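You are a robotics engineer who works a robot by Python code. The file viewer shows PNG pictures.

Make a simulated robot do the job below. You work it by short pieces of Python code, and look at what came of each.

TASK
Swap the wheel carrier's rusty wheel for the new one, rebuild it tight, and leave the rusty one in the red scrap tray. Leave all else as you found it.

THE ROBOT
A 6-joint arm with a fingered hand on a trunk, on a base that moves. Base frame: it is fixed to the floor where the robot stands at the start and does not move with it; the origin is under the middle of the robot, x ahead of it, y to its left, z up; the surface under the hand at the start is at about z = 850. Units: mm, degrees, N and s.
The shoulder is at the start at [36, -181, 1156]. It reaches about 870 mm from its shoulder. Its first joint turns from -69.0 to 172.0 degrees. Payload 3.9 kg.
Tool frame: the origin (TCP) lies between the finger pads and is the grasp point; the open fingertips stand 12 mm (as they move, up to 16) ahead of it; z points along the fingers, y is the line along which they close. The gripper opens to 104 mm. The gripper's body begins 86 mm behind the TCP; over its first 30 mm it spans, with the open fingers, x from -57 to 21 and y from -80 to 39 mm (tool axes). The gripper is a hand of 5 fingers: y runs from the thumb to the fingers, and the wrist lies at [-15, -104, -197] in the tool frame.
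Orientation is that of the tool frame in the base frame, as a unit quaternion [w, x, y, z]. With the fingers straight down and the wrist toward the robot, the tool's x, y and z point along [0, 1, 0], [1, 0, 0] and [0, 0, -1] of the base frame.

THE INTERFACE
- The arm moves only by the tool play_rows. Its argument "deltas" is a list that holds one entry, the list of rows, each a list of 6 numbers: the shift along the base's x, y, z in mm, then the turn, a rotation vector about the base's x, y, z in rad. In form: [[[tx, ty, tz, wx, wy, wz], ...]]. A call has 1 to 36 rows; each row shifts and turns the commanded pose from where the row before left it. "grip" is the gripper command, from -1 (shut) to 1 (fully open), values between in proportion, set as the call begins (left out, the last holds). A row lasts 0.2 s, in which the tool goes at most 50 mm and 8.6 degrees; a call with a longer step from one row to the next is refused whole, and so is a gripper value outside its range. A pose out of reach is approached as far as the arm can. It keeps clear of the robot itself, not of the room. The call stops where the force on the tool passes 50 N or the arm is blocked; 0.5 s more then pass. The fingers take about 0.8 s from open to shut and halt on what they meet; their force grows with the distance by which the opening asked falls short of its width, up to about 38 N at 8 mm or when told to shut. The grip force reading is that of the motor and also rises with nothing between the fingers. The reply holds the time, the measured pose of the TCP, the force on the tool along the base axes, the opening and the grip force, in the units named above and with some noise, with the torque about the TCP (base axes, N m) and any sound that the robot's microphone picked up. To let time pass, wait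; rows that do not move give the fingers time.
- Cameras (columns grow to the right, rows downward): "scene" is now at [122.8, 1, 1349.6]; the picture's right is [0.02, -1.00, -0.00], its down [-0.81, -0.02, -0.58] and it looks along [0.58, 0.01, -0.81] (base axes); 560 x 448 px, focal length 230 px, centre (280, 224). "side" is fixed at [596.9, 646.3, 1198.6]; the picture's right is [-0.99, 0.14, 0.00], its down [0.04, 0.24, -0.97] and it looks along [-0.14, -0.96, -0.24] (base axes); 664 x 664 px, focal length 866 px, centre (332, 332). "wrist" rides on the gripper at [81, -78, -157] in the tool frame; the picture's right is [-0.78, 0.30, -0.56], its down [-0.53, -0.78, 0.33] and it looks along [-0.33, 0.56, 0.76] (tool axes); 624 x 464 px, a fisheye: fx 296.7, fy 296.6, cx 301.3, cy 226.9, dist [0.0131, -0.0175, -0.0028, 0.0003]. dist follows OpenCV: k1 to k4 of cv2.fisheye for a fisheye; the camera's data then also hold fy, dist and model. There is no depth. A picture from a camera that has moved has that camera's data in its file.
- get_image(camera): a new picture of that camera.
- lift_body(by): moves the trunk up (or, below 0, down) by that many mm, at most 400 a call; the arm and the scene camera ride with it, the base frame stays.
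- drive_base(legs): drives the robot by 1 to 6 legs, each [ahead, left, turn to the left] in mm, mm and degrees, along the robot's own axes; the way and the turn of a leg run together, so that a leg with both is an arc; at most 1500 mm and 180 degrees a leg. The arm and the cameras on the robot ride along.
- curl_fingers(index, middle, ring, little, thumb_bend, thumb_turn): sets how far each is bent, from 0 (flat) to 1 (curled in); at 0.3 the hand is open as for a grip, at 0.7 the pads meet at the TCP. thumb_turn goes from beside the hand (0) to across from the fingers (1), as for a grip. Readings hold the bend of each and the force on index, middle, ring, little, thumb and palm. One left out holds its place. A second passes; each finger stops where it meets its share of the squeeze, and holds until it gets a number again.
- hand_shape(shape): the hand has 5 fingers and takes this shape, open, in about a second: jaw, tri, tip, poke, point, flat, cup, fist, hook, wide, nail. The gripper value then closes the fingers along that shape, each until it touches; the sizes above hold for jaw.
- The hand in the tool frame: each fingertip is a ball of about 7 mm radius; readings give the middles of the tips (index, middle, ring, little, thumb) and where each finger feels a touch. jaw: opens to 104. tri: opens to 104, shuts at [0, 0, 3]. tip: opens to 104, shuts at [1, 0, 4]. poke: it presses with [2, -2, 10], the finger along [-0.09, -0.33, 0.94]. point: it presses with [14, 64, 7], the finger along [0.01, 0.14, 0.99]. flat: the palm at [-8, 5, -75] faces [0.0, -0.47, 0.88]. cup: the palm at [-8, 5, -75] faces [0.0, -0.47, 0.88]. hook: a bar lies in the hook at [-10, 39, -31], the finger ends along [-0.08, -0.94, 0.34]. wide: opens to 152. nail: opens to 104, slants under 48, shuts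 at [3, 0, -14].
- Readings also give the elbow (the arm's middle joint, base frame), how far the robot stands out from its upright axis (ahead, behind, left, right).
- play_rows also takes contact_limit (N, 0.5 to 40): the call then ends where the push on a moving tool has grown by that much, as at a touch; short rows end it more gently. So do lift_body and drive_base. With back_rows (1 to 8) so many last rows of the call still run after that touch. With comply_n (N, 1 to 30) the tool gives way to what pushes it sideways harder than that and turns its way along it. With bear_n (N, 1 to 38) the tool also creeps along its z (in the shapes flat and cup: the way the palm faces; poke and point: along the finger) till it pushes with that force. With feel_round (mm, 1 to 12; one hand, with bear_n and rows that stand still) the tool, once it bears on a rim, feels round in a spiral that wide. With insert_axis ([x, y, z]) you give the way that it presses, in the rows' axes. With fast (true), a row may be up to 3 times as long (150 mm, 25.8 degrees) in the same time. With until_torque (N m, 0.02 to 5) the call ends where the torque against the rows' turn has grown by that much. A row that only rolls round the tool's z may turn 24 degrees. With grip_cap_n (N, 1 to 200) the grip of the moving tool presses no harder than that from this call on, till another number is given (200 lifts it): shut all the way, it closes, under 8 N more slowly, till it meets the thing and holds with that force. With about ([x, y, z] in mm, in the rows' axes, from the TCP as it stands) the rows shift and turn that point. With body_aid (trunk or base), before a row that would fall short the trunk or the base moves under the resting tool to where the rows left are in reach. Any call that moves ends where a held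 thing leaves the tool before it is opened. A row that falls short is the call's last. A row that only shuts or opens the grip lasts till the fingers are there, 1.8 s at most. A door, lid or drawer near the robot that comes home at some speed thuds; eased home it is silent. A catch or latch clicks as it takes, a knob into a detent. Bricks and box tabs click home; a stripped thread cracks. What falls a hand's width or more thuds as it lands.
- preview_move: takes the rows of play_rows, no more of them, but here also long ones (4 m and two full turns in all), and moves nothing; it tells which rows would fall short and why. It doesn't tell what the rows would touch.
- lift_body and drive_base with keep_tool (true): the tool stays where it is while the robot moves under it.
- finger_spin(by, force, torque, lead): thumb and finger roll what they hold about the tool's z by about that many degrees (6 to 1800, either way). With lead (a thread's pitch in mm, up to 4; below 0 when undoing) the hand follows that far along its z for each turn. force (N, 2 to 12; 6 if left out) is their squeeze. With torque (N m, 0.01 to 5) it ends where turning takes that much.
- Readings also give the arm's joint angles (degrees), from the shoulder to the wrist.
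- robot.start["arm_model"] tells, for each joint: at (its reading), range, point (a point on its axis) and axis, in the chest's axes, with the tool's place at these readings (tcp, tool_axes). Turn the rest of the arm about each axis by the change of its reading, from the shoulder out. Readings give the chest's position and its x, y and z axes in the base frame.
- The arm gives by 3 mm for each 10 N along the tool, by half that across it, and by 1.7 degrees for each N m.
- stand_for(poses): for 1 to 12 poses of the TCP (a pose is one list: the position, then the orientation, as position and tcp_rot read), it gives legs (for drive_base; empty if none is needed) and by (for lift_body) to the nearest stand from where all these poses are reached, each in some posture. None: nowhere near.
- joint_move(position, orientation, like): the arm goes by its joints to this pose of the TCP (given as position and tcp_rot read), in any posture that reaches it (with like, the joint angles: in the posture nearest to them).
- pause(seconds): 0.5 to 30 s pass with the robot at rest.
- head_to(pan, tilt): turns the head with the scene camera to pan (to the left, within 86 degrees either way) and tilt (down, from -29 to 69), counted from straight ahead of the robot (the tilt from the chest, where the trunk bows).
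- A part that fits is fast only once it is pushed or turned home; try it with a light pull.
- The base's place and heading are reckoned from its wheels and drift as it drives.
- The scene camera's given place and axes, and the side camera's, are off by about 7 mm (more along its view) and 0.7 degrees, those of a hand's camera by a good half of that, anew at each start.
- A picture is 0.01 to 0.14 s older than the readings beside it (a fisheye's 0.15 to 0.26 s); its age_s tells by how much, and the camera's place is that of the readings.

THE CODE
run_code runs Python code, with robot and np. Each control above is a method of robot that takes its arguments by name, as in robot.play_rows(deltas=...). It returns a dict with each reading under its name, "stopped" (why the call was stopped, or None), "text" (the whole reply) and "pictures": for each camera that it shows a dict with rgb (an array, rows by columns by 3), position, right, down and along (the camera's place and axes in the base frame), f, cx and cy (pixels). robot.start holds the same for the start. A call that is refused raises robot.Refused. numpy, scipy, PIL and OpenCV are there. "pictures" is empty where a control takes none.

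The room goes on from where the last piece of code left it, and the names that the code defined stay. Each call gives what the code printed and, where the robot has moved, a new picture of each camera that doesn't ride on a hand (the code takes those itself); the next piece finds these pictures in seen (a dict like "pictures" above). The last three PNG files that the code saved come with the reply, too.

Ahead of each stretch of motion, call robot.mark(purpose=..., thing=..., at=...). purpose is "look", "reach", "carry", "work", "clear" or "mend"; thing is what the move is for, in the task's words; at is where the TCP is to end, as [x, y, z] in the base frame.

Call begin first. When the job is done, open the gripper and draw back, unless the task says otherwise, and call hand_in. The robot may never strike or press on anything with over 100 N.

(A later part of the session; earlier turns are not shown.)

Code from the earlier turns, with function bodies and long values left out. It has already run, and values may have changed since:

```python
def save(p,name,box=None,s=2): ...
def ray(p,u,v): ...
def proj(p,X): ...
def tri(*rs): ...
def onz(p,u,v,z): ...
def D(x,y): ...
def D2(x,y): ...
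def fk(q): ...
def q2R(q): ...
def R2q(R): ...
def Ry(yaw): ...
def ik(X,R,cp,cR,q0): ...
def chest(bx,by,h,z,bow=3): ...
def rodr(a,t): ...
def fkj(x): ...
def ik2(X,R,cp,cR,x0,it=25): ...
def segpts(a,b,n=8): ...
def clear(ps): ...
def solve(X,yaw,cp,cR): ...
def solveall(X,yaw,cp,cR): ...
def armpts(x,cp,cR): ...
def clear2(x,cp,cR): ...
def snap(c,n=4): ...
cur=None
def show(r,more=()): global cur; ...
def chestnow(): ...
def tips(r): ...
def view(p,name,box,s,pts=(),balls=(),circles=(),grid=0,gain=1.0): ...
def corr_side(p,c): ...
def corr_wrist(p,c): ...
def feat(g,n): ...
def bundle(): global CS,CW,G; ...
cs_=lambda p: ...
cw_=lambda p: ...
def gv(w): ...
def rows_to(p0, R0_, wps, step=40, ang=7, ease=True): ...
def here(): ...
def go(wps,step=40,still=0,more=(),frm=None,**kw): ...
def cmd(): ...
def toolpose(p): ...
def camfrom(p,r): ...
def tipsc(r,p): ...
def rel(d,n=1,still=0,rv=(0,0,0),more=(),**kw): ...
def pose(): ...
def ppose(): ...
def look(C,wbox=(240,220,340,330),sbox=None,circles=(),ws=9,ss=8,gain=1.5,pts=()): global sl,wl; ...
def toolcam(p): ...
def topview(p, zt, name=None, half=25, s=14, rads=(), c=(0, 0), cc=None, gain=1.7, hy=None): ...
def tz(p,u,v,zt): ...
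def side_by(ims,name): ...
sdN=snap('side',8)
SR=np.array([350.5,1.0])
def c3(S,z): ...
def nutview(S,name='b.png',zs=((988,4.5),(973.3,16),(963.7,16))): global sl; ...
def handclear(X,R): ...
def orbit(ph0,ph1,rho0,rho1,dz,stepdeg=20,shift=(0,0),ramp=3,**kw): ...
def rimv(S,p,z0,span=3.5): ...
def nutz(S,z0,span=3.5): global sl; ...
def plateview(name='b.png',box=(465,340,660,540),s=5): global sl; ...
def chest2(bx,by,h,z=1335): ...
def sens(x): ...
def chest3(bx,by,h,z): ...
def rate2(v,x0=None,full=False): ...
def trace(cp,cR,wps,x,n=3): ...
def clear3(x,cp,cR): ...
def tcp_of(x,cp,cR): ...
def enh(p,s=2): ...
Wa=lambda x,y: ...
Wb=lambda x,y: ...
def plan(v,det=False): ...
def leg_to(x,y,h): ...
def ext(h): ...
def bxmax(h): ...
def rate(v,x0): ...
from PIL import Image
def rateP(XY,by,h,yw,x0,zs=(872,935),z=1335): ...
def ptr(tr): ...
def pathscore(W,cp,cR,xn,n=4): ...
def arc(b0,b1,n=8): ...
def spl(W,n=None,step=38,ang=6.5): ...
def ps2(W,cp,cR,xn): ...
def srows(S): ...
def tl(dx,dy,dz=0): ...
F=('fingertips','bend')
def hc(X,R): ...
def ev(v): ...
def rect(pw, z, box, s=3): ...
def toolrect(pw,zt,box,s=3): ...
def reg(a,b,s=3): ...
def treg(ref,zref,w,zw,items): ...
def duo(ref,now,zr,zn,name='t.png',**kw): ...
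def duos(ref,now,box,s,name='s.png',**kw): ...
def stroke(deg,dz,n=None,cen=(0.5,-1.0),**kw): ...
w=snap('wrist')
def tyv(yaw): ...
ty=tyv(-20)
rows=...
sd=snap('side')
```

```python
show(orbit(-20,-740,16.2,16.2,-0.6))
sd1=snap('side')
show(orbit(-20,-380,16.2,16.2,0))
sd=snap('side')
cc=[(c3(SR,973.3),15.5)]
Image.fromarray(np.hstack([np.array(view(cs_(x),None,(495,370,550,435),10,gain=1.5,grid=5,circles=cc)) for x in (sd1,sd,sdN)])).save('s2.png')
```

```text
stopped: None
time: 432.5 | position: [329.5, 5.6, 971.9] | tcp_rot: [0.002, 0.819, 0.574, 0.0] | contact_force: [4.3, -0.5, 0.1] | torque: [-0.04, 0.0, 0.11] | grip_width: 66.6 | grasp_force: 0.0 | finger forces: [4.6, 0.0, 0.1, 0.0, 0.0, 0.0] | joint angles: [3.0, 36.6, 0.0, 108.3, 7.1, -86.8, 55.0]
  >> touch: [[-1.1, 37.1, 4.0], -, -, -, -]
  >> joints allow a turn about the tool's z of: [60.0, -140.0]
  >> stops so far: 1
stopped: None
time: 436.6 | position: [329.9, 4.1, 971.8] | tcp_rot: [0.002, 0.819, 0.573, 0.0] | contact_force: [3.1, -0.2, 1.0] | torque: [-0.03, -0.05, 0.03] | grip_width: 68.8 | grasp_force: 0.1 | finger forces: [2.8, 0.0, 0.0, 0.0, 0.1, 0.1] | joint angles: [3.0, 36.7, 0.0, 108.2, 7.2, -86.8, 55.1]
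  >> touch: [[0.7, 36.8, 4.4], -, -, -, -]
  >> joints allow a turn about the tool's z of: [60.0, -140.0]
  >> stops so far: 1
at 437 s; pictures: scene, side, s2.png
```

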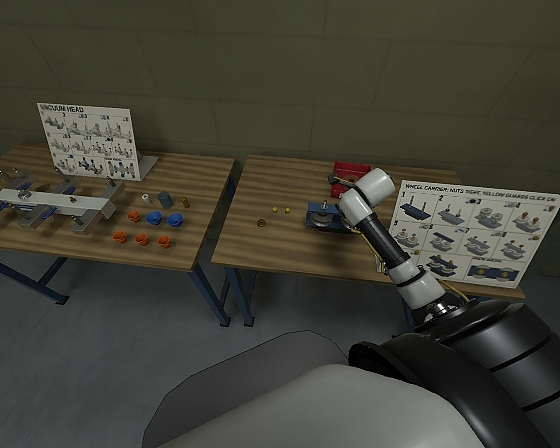

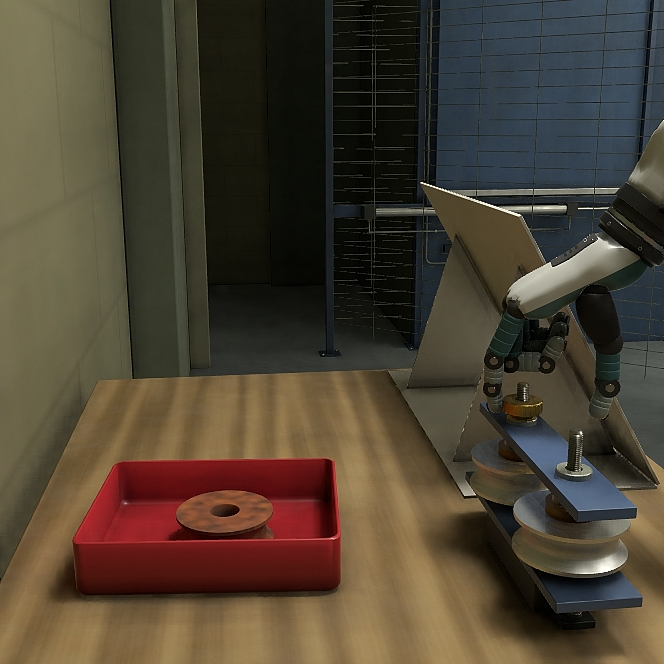

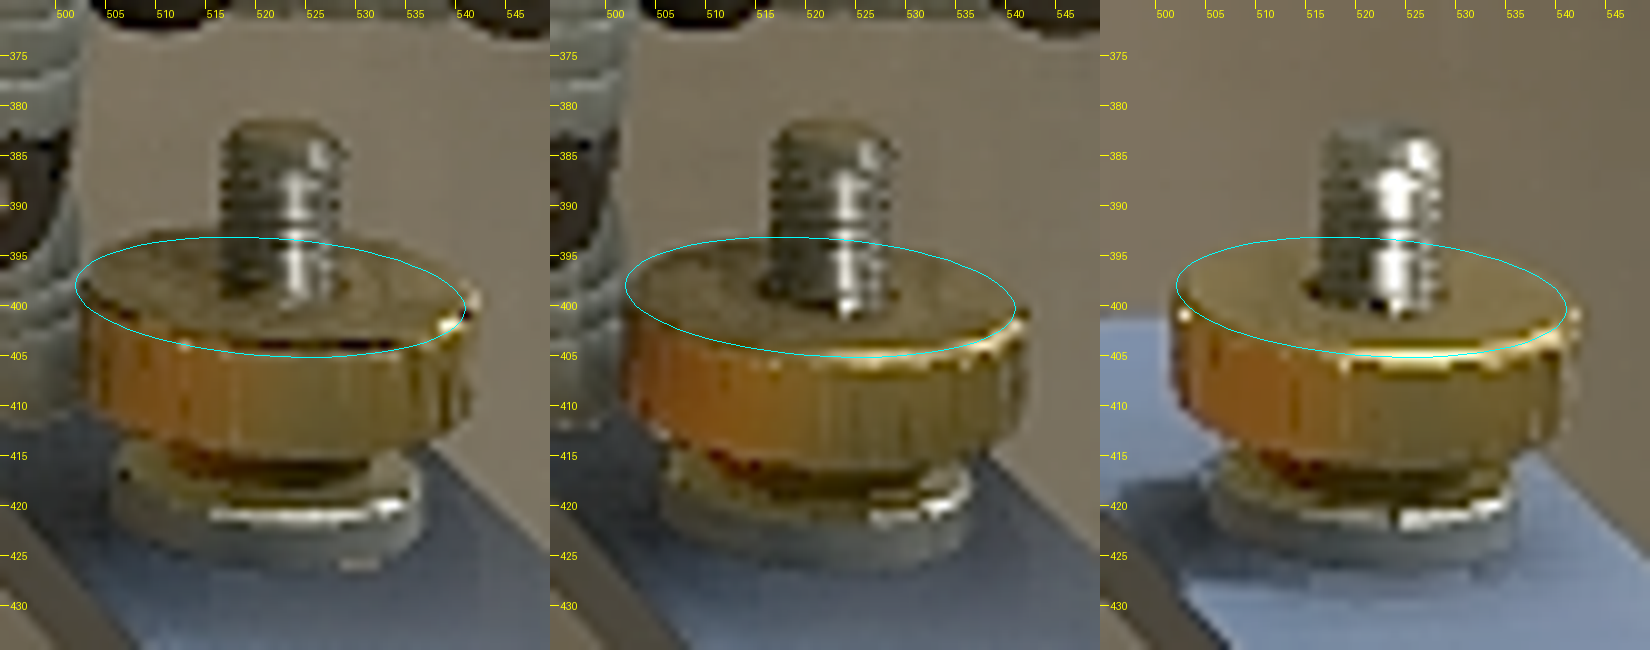

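```python
rows=[list(map(float,np.r_[22.3/3*ty+[0,0,-0.1],0,0,np.radians(6)]))]*3+[[0.]*6]*2
show(robot.play_rows(deltas=[rows]),F)
w=snap('wrist');p,R=here()
topview(w,p[2]-973.3,'t.png',half=32,s=11,rads=(15.5,5.5),c=(0,0),cc=[(0.5,-1)])
sd=snap('side');view(cs_(sd),'s2.png',(470,340,580,435),10,gain=1.5,grid=5)
```

```text
stopped: None
time: 438.7 | position: [350.4, -2.2, 969.8] | tcp_rot: [0.002, 0.72, 0.694, -0.002] | contact_force: [0.0, -0.6, 0.4] | torque: [0.04, 0.0, 0.0] | grip_width: 62.7 | grasp_force: 0.0 | finger forces: [0.1, 0.0, 0.0, 0.1, 0.1, 0.0] | joint angles: [0.7, 45.8, 0.0, 105.5, 22.2, -73.6, 42.2] | fingertips: [[0.5, 38.0, 3.8], [-8.3, -4.5, -46.6], [-25.3, -7.0, -55.4], [-35.8, -8.0, -62.2], [-0.7, -39.6, 2.6]] | bend: [0.46, 0.93, 0.95, 0.96, 0.45, 1.0]
  >> mean force: [0.22, -0.17, -0.02]
  >> joints allow a turn about the tool's z of: [90.0, -120.0]
  >> stops so far: 1
at 439 s; pictures: scene, side, t.png, s2.png
```

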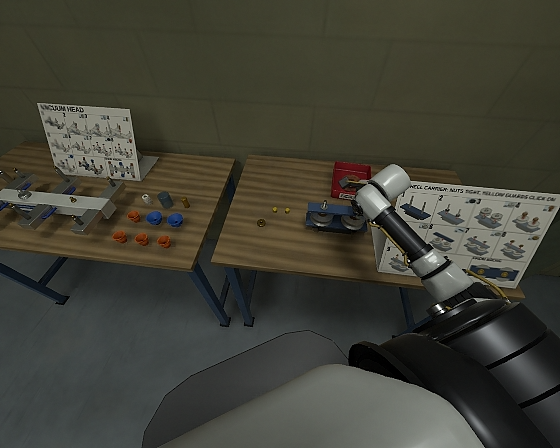

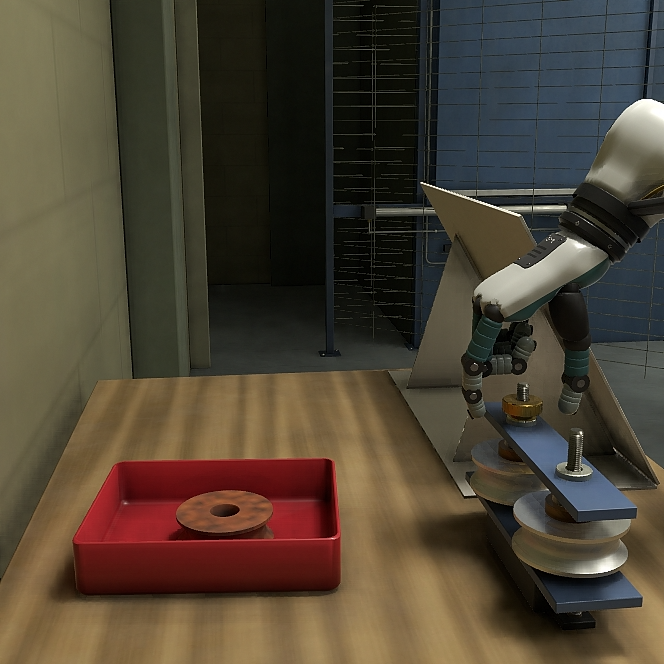

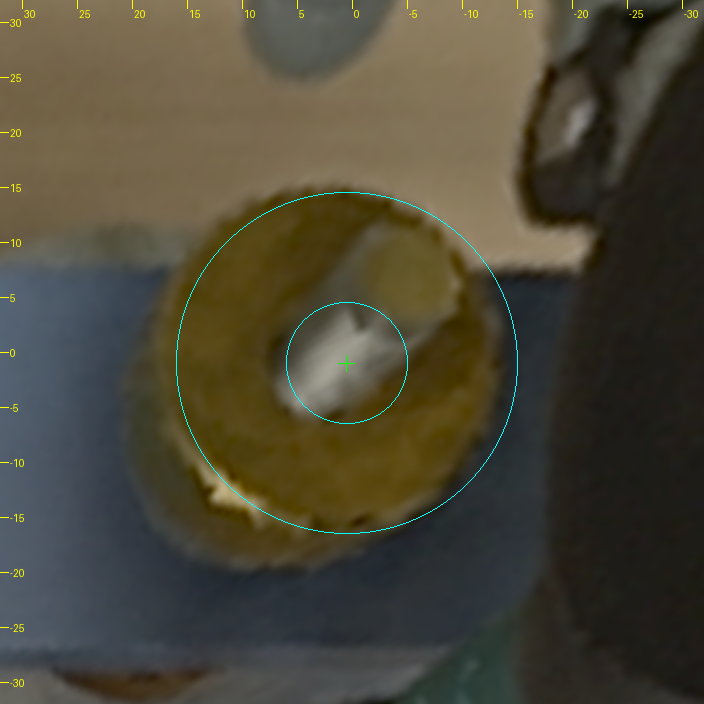

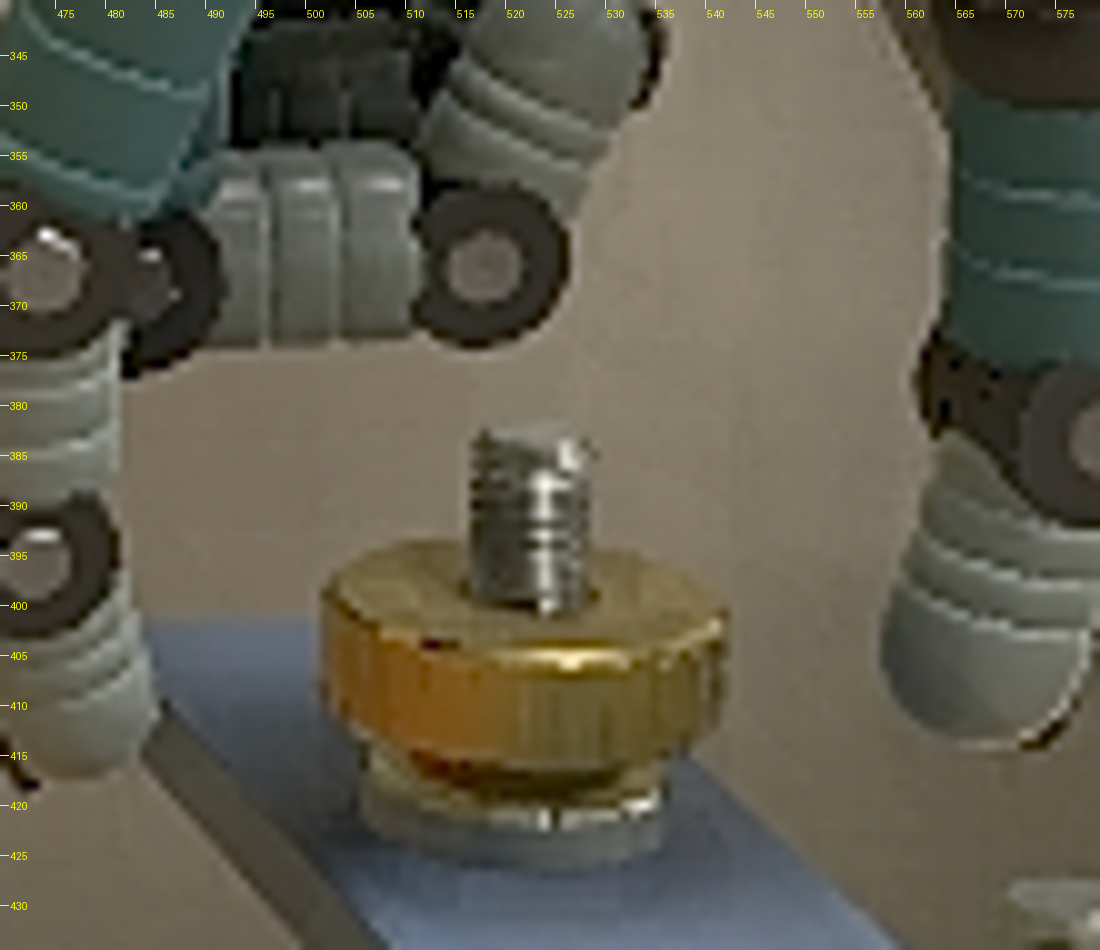

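```python
rel(tl(1.1,0.7,1.0),1,still=4,grip=-1,grip_cap_n=8,more=F)
rel((0,0,0),1,still=1,grip=-1,grip_cap_n=20,more=F)
wa=snap('wrist');sa=snap('side')
stroke(-66,-0.2,n=16,cen=(0.3,-1),until_torque=0.35,still=2);print(cur['fingertips'])
w=snap('wrist');sd=snap('side');p,R=here()
duo(wa,w,-2,-2,half=32,s=11,rads=(15.5,5.5),c=(0,0),cc=[(0.5,-1)])
duos(sa,sd,(480,360,570,435),9,'s2.png')
```

```text
stopped: None
time: 440.2 | position: [351.1, -1.3, 972.9] | tcp_rot: [0.002, 0.72, 0.694, -0.002] | contact_force: [2.0, -0.5, 0.8] | torque: [0.02, 0.02, 0.01] | grip_width: 25.9 | grasp_force: 0.0 | finger forces: [1.6, 0.0, 0.1, 0.1, 0.1, 0.1] | joint angles: [1.0, 45.6, 0.0, 105.6, 22.1, -74.0, 42.0] | fingertips: [[0.3, 19.6, 4.4], [-8.3, -4.5, -46.6], [-25.3, -7.0, -55.4], [-35.8, -8.0, -62.2], [-0.4, -23.8, 3.3]] | bend: [0.59, 0.93, 0.95, 0.96, 0.58, 1.0]
  >> mean force: [0.33, -0.1, -0.04]
  >> touch: [[1.0, 14.0, 4.2], -, -, -, -]
  >> joints allow a turn about the tool's z of: [90.0, -120.0]
  >> stops so far: 1
stopped: None
time: 441.2 | position: [351.5, -0.9, 973.5] | tcp_rot: [0.001, 0.72, 0.694, -0.002] | contact_force: [1.2, -1.5, 0.2] | torque: [0.04, -0.06, -0.06] | grip_width: 19.3 | grasp_force: 20.1 | finger forces: [20.0, 0.1, 0.1, 0.0, 18.5, 0.1] | joint angles: [1.0, 45.6, 0.0, 105.6, 22.0, -73.9, 42.1] | fingertips: [[1.4, 16.6, 5.5], [-8.2, -4.5, -53.0], [-24.7, -7.8, -60.9], [-35.8, -6.8, -67.4], [0.2, -20.8, 3.1]] | bend: [0.61, 0.97, 0.99, 1.0, 0.6, 1.0]
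  >> mean force: [0.79, -0.22, 0.28]
  >> touch: [[0.4, 14.0, 5.9], -, -, -, [1.2, -15.7, 2.3]]
  >> joints allow a turn about the tool's z of: [90.0, -120.0]
  >> stops so far: 1
stopped: stopped in row 9: the torque grew by the amount asked; the commanded pose is now the measured one
time: 444.2 | position: [349.5, -4.2, 972.2] | tcp_rot: [0.001, 0.88, 0.474, -0.002] | contact_force: [0.2, -3.5, 0.0] | torque: [-0.05, -0.03, 0.32] | grip_width: 18.7 | grasp_force: 20.0 | finger forces: [22.3, 0.0, 0.0, 0.0, 21.6, 0.0] | joint angles: [11.4, 30.8, 0.0, 99.4, -1.6, -92.1, 59.6]
  >> touch: [[2.1, 13.9, 4.8], -, -, -, [1.6, -17.6, 2.7]]
  >> joints allow a turn about the tool's z of: [50.0, -150.0]
  >> stops so far: 1
  >> stopped in row 9: the torque grew by the amount asked; the commanded pose is now the measured one
yaw -33.4
[[3.1, 16.8, 4.7], [-8.4, -3.1, -59.0], [-25.5, -3.9, -65.7], [-37.1, -5.7, -70.3], [1.4, -21.4, 3.0]]
at 444 s; pictures: scene, side, t.png, s2.png
```

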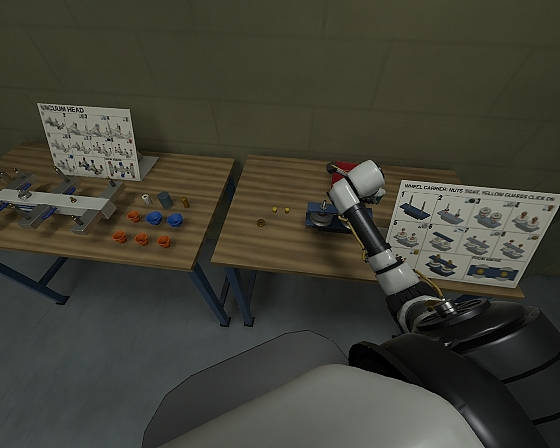

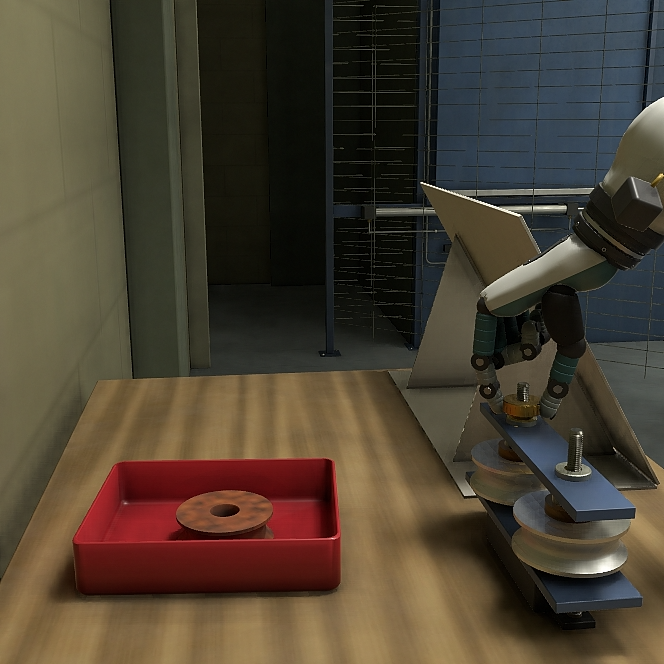

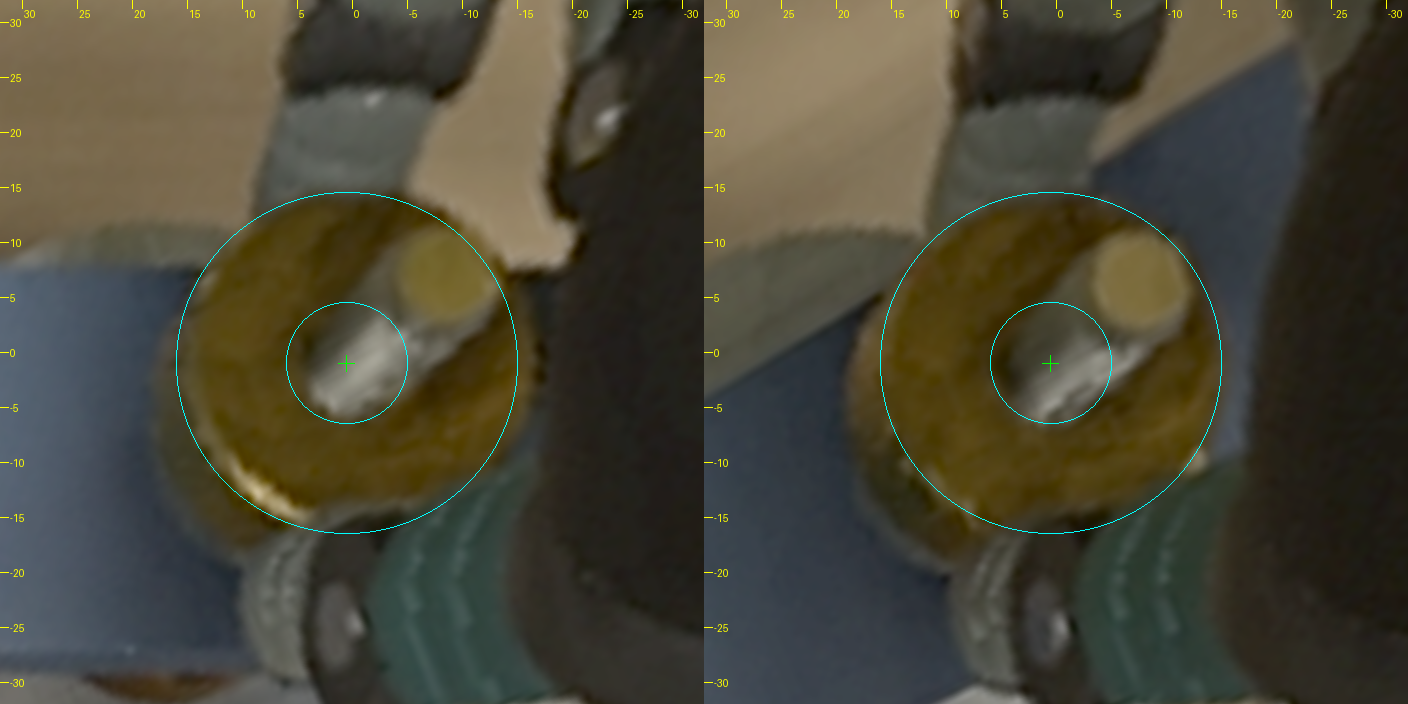

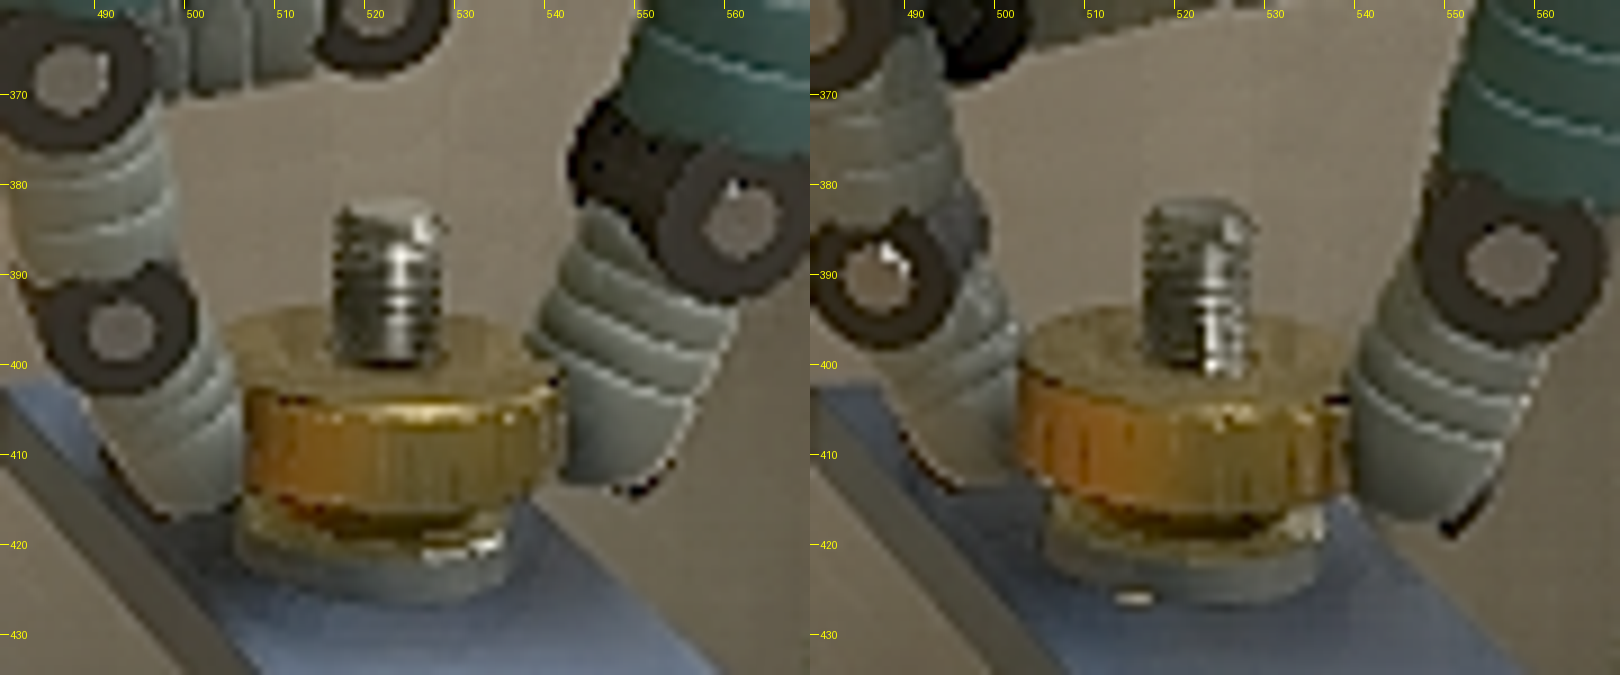

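```python
stroke(-30,0,n=15,cen=(0.3,-1),until_torque=0.2,still=2,grip=-1,grip_cap_n=24);print(cur['fingertips'])
sd2=snap('side');w2=snap('wrist')
duo(w,w2,-2,-2,half=32,s=11,rads=(15.5,5.5),c=(0,0),cc=[(0.5,-1)])
duos(sd,sd2,(480,360,570,435),9,'s2.png')
```

```text
stopped: stopped in row 10: the held thing left the tool; the commanded pose is now the measured one
time: 448.1 | position: [358.6, -8.6, 972.9] | tcp_rot: [0.005, 0.947, 0.322, 0.003] | contact_force: [12.6, -8.6, -5.3] | torque: [-0.02, -0.01, 0.03] | grip_width: 9.1 | grasp_force: 24.0 | finger forces: [25.3, 0.0, 0.1, 0.0, 0.1, 0.0] | joint angles: [18.1, 25.2, 0.0, 91.6, -12.5, -99.7, 70.9]
  >> touch: [[1.8, 8.0, 0.3], -, -, -, -]
  >> joints allow a turn about the tool's z of: [40.0, -170.0]
  >> stops so far: 1
  >> stopped in row 10: the held thing left the tool; the commanded pose is now the measured one
yaw -52.4
[[1.4, 8.6, 3.1], [-8.4, -3.1, -59.0], [-25.1, -4.4, -65.7], [-37.8, -5.0, -70.6], [10.6, 12.0, -8.6]]
at 449 s; pictures: scene, side, t.png, s2.png
```

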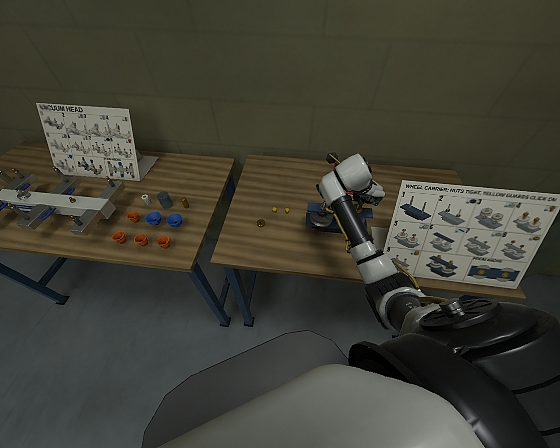

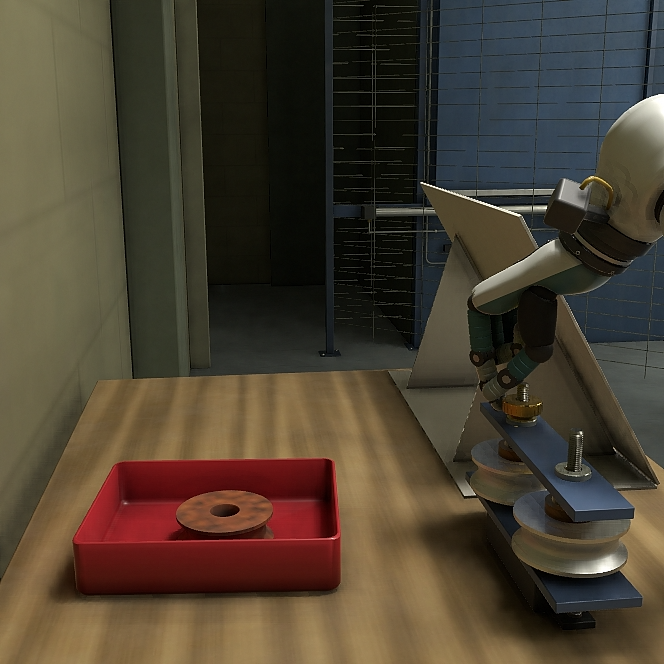

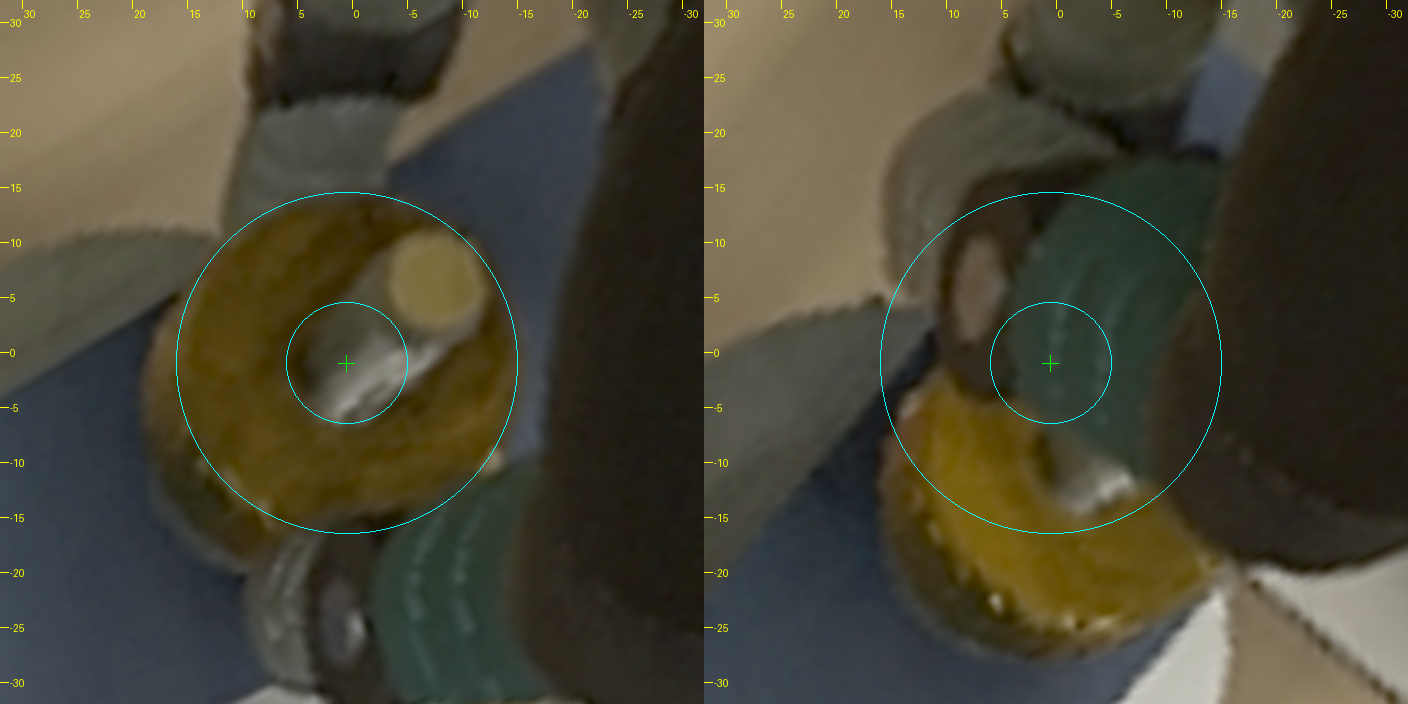

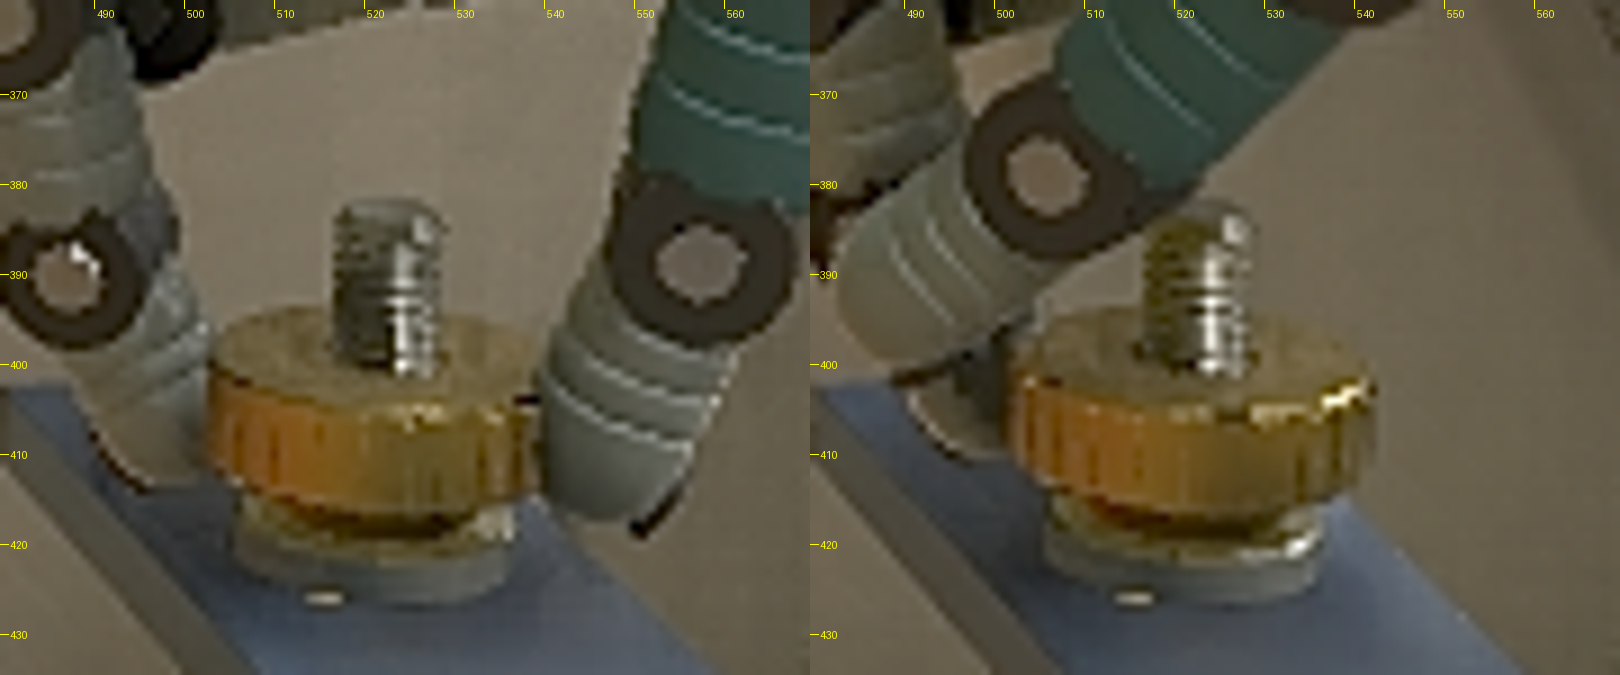

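```python
robot.mark(purpose='mend',thing='thumb slid off the tight right nut: free the hand',at=[358,-8,1005])
rel((0,0,0),1,still=1,grip=-1,grip_cap_n=2,more=F)
sd3=snap('side')
if cur['finger forces'][0]<10 and cur['finger forces'][4]<8:
    rel(tl(1,2,33),5,more=F)
sd4=snap('side')
duos(sd3,sd4,(460,320,580,435),6.5,'s2.png')
```

```text
stopped: None
time: 449.5 | position: [358.5, -6.5, 973.9] | tcp_rot: [0.005, 0.946, 0.323, 0.004] | contact_force: [8.8, -6.1, 0.8] | torque: [0.01, -0.03, 0.01] | grip_width: 4.1 | grasp_force: 3.1 | finger forces: [11.4, 0.0, 0.0, 0.1, 12.9, 0.0] | joint angles: [18.3, 25.2, 0.0, 91.6, -12.5, -99.7, 70.9] | fingertips: [[1.4, 10.7, 5.0], [-8.4, -3.5, -58.0], [-24.4, -5.0, -65.1], [-36.5, -6.0, -69.5], [10.2, 7.5, -5.3]] | bend: [0.65, 1.0, 1.0, 1.0, 0.78, 0.98]
  >> mean force: [9.69, -7.1, -1.03]
  >> touch: [[3.0, 9.7, 1.2], -, -, -, [5.0, 8.1, -1.2]]
  >> joints allow a turn about the tool's z of: [40.0, -170.0]
  >> stops so far: 1
at 449 s; pictures: scene, side, s2.png
```

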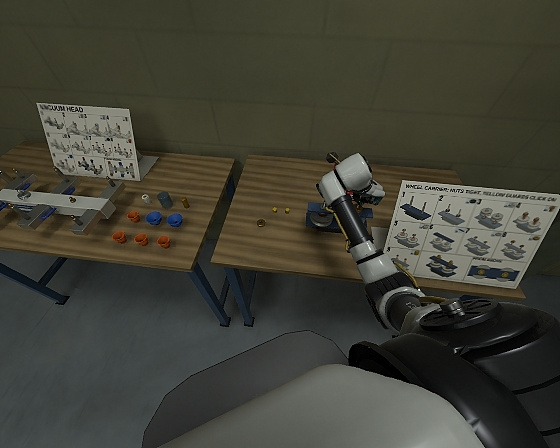

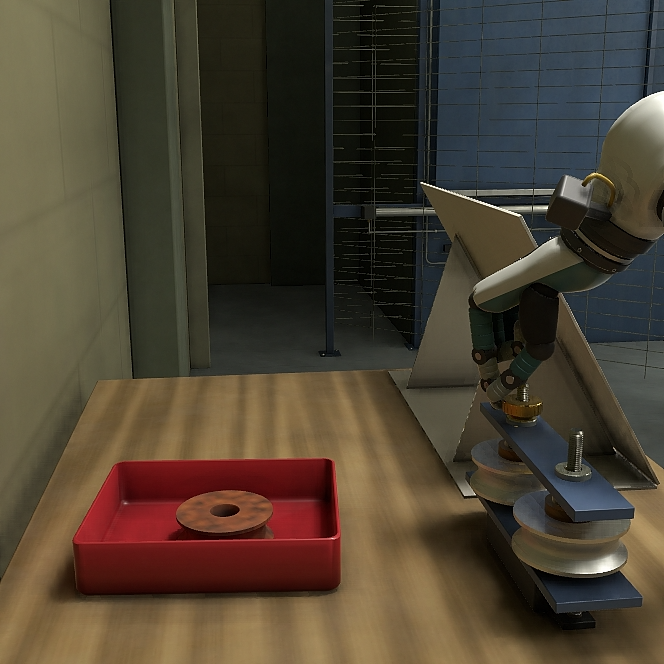

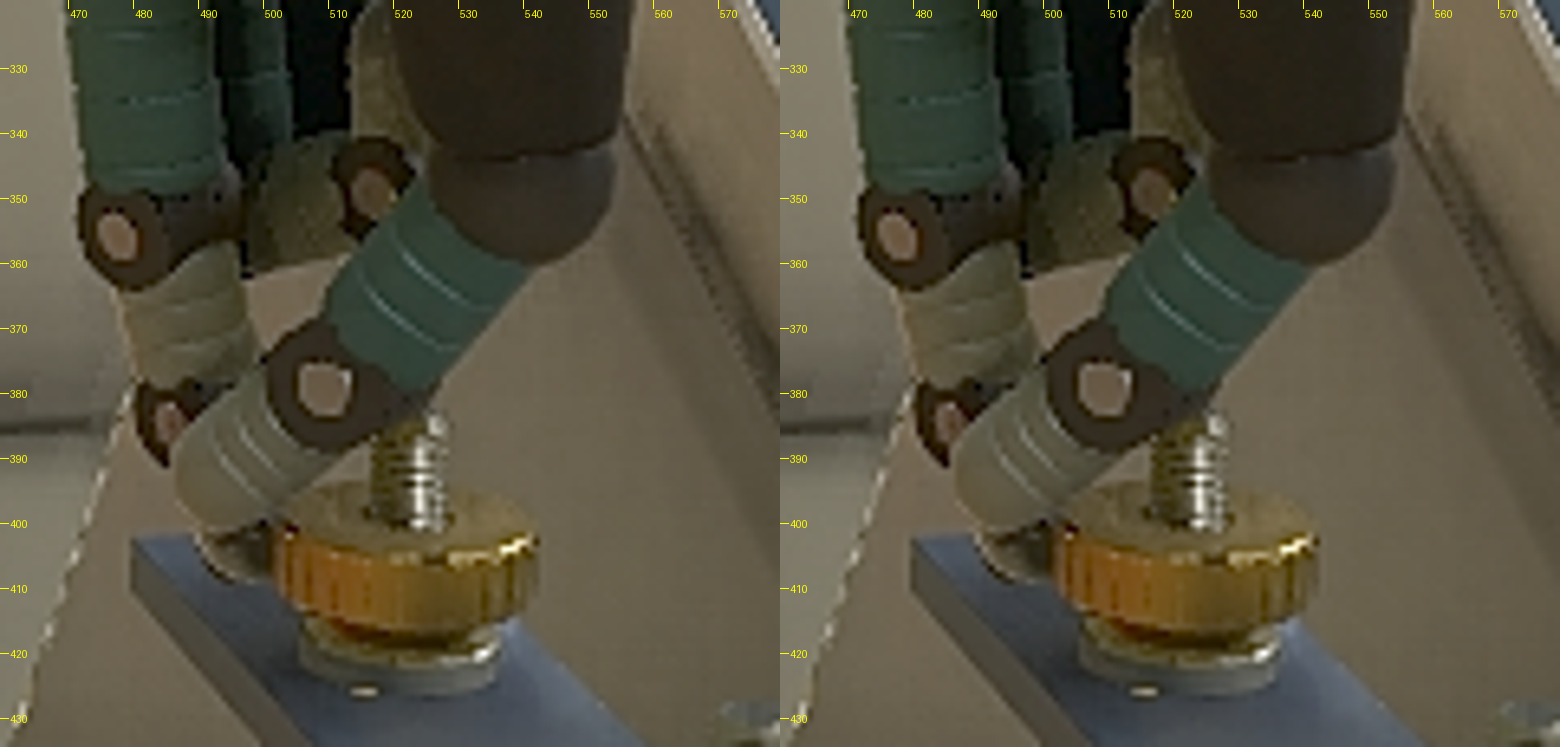

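```python
rows=[[2.4,-1.8,0.5,0,0,0],[2.0,-1.5,2.5,0,0,0],[0,0,8,0,0,0],[0,0,12,0,0,0],[0,0,12,0,0,0]]
show(robot.play_rows(deltas=[rows]),F)
sd4=snap('side')
duos(sd3,sd4,(460,320,580,435),6.5,'s2.png')
```

```text
stopped: stopped in row 5: the held thing left the tool; the commanded pose is now the measured one
time: 451.0 | position: [360.8, -5.5, 999.7] | tcp_rot: [0.002, 0.946, 0.323, 0.006] | contact_force: [-0.6, 3.3, 11.9] | torque: [0.12, 0.1, 0.01] | grip_width: 3.4 | grasp_force: 1.5 | finger forces: [0.0, 0.1, 0.0, 0.1, 13.0, 0.0] | joint angles: [20.6, 26.6, 0.0, 92.2, -10.9, -102.2, 69.6] | fingertips: [[1.3, 4.2, 2.6], [-8.1, -2.6, -50.3], [-24.8, -5.7, -60.0], [-36.7, -6.4, -65.9], [2.3, -7.1, 2.7]] | bend: [0.7, 0.96, 0.98, 0.99, 0.68, 1.0]
  >> touch: [-, -, -, -, [-1.9, -8.8, 10.5]]
  >> joints allow a turn about the tool's z of: [30.0, -170.0]
  >> stops so far: 1
  >> stopped in row 5: the held thing left the tool; the commanded pose is now the measured one
at 451 s; pictures: scene, side, s2.png
```

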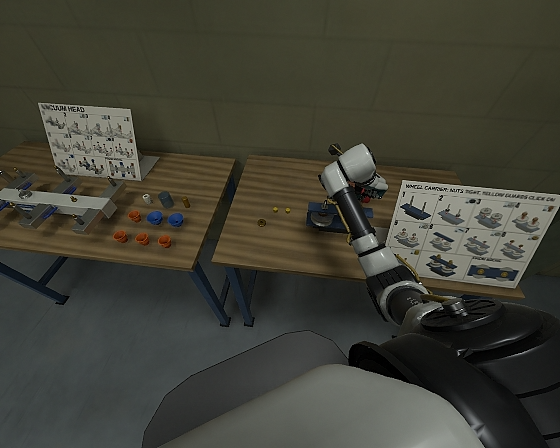

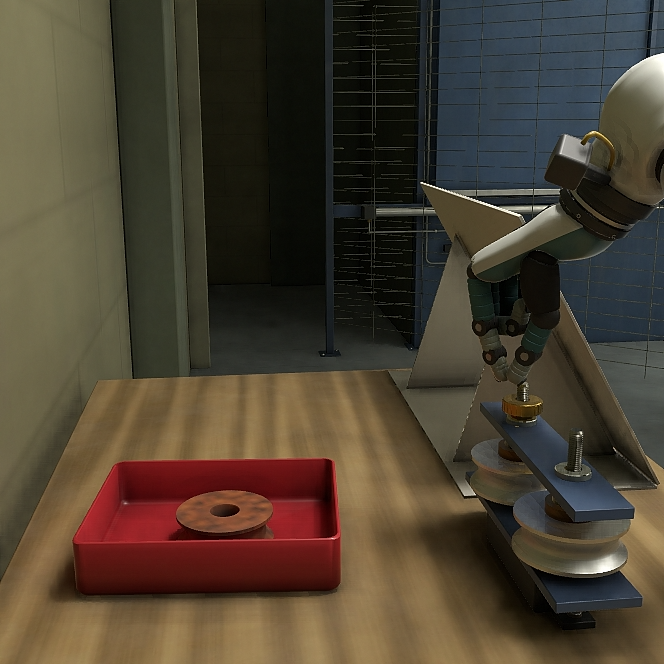

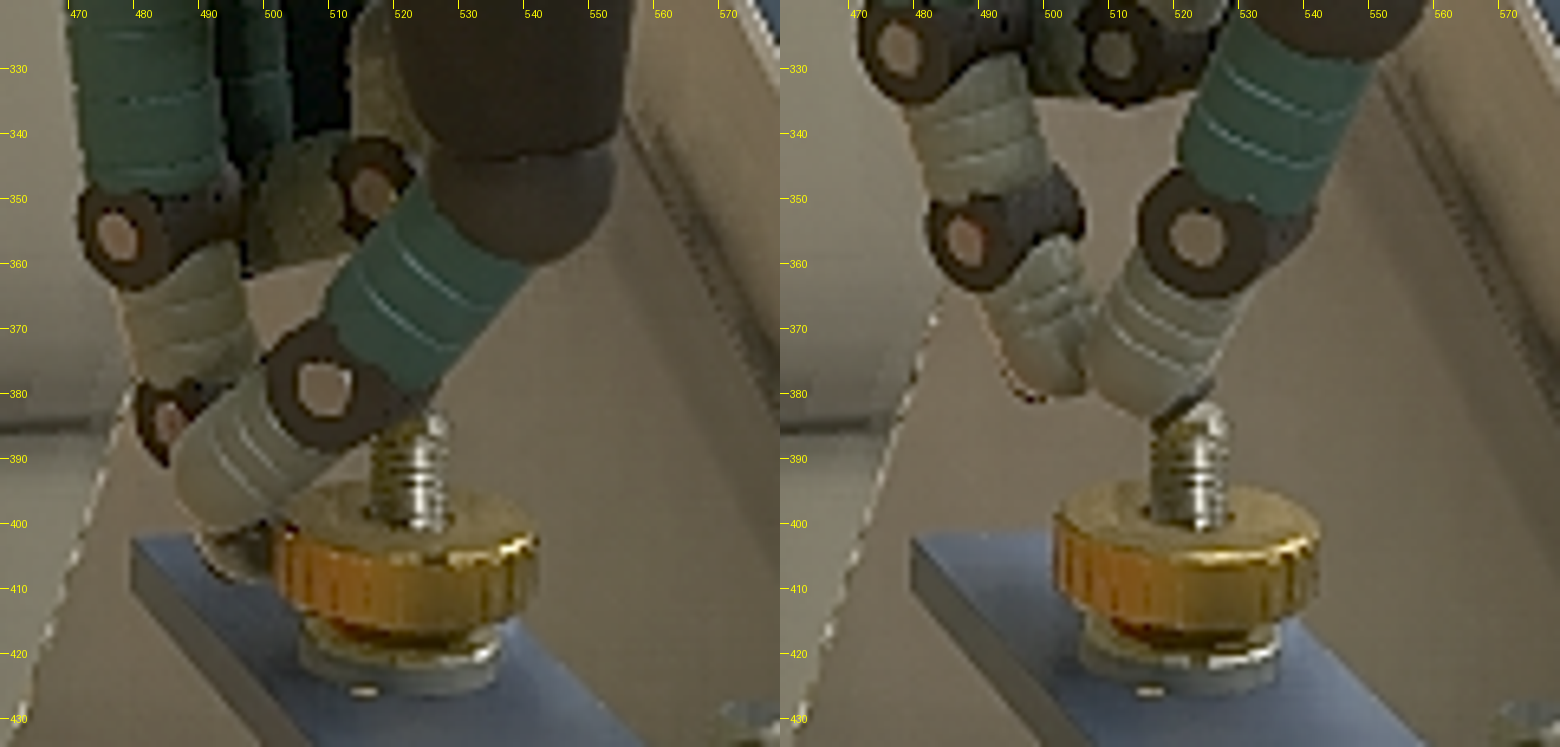

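```python
show(robot.play_rows(deltas=[[[0,0,7.,0,0,0]]*2]))
robot.mark(purpose='reach',thing='knurled nut for the left stud',at=[343,329,864])
p,R=here();y0=np.degrees(np.arctan2(R[1,1],R[0,1]))
S=spl([(p,y0),((356,60,1022),-38),((350,170,1005),-18),((344,295,935),-3),((342.5,329,884),0)],step=38,ang=7.5)
r=robot.play_rows(deltas=[srows(S)+[[0.]*6]*2],grip=gv(46));show(r,F)
w=snap('wrist');sd=snap('side');p,R=here();ft=np.array(cur['fingertips']);mid=(ft[0]+ft[4])/2;print(mid)
topview(w,p[2]-866.5,'t.png',half=32,s=11,rads=(15.5,5.5),c=(0,0),cc=[(0.5,-1)])
duos(sdN,sd,(480,365,620,500),5.5,'s2.png')
```

```text
stopped: None
time: 452.7 | position: [359.9, -7.6, 1005.6] | tcp_rot: [0.002, 0.946, 0.324, 0.002] | contact_force: [-0.2, -0.2, -1.0] | torque: [0.02, -0.02, 0.0] | grip_width: 0.2 | grasp_force: 2.0 | finger forces: [0.0, 0.0, 0.0, 0.0, 0.1, 0.1] | joint angles: [21.0, 27.0, 0.0, 93.5, -10.6, -104.0, 68.9]
  >> joints allow a turn about the tool's z of: [30.0, -160.0]
  >> stops so far: 1
stopped: None
time: 455.8 | position: [342.9, 329.7, 884.0] | tcp_rot: [-0.002, 0.708, 0.706, 0.003] | contact_force: [0.2, 0.1, 0.2] | torque: [0.05, -0.01, -0.01] | grip_width: 44.7 | grasp_force: 0.0 | finger forces: [0.1, 0.0, 0.1, 0.1, 0.0, 0.0] | joint angles: [27.6, -11.0, 0.0, 67.3, -30.5, -64.0, 36.2] | fingertips: [[1.0, 29.8, 3.9], [-8.7, -3.0, -48.5], [-24.7, -6.1, -56.7], [-36.8, -8.1, -62.2], [-0.4, -31.2, 3.0]] | bend: [0.51, 0.93, 0.95, 0.96, 0.52, 1.0]
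  >> mean force: [0.57, 0.17, -0.3]
  >> joints allow a turn about the tool's z of: [60.0, -110.0]
  >> stops so far: 1
[ 0.3 -0.7  3.5]
at 456 s; pictures: scene, side, t.png, s2.png
```

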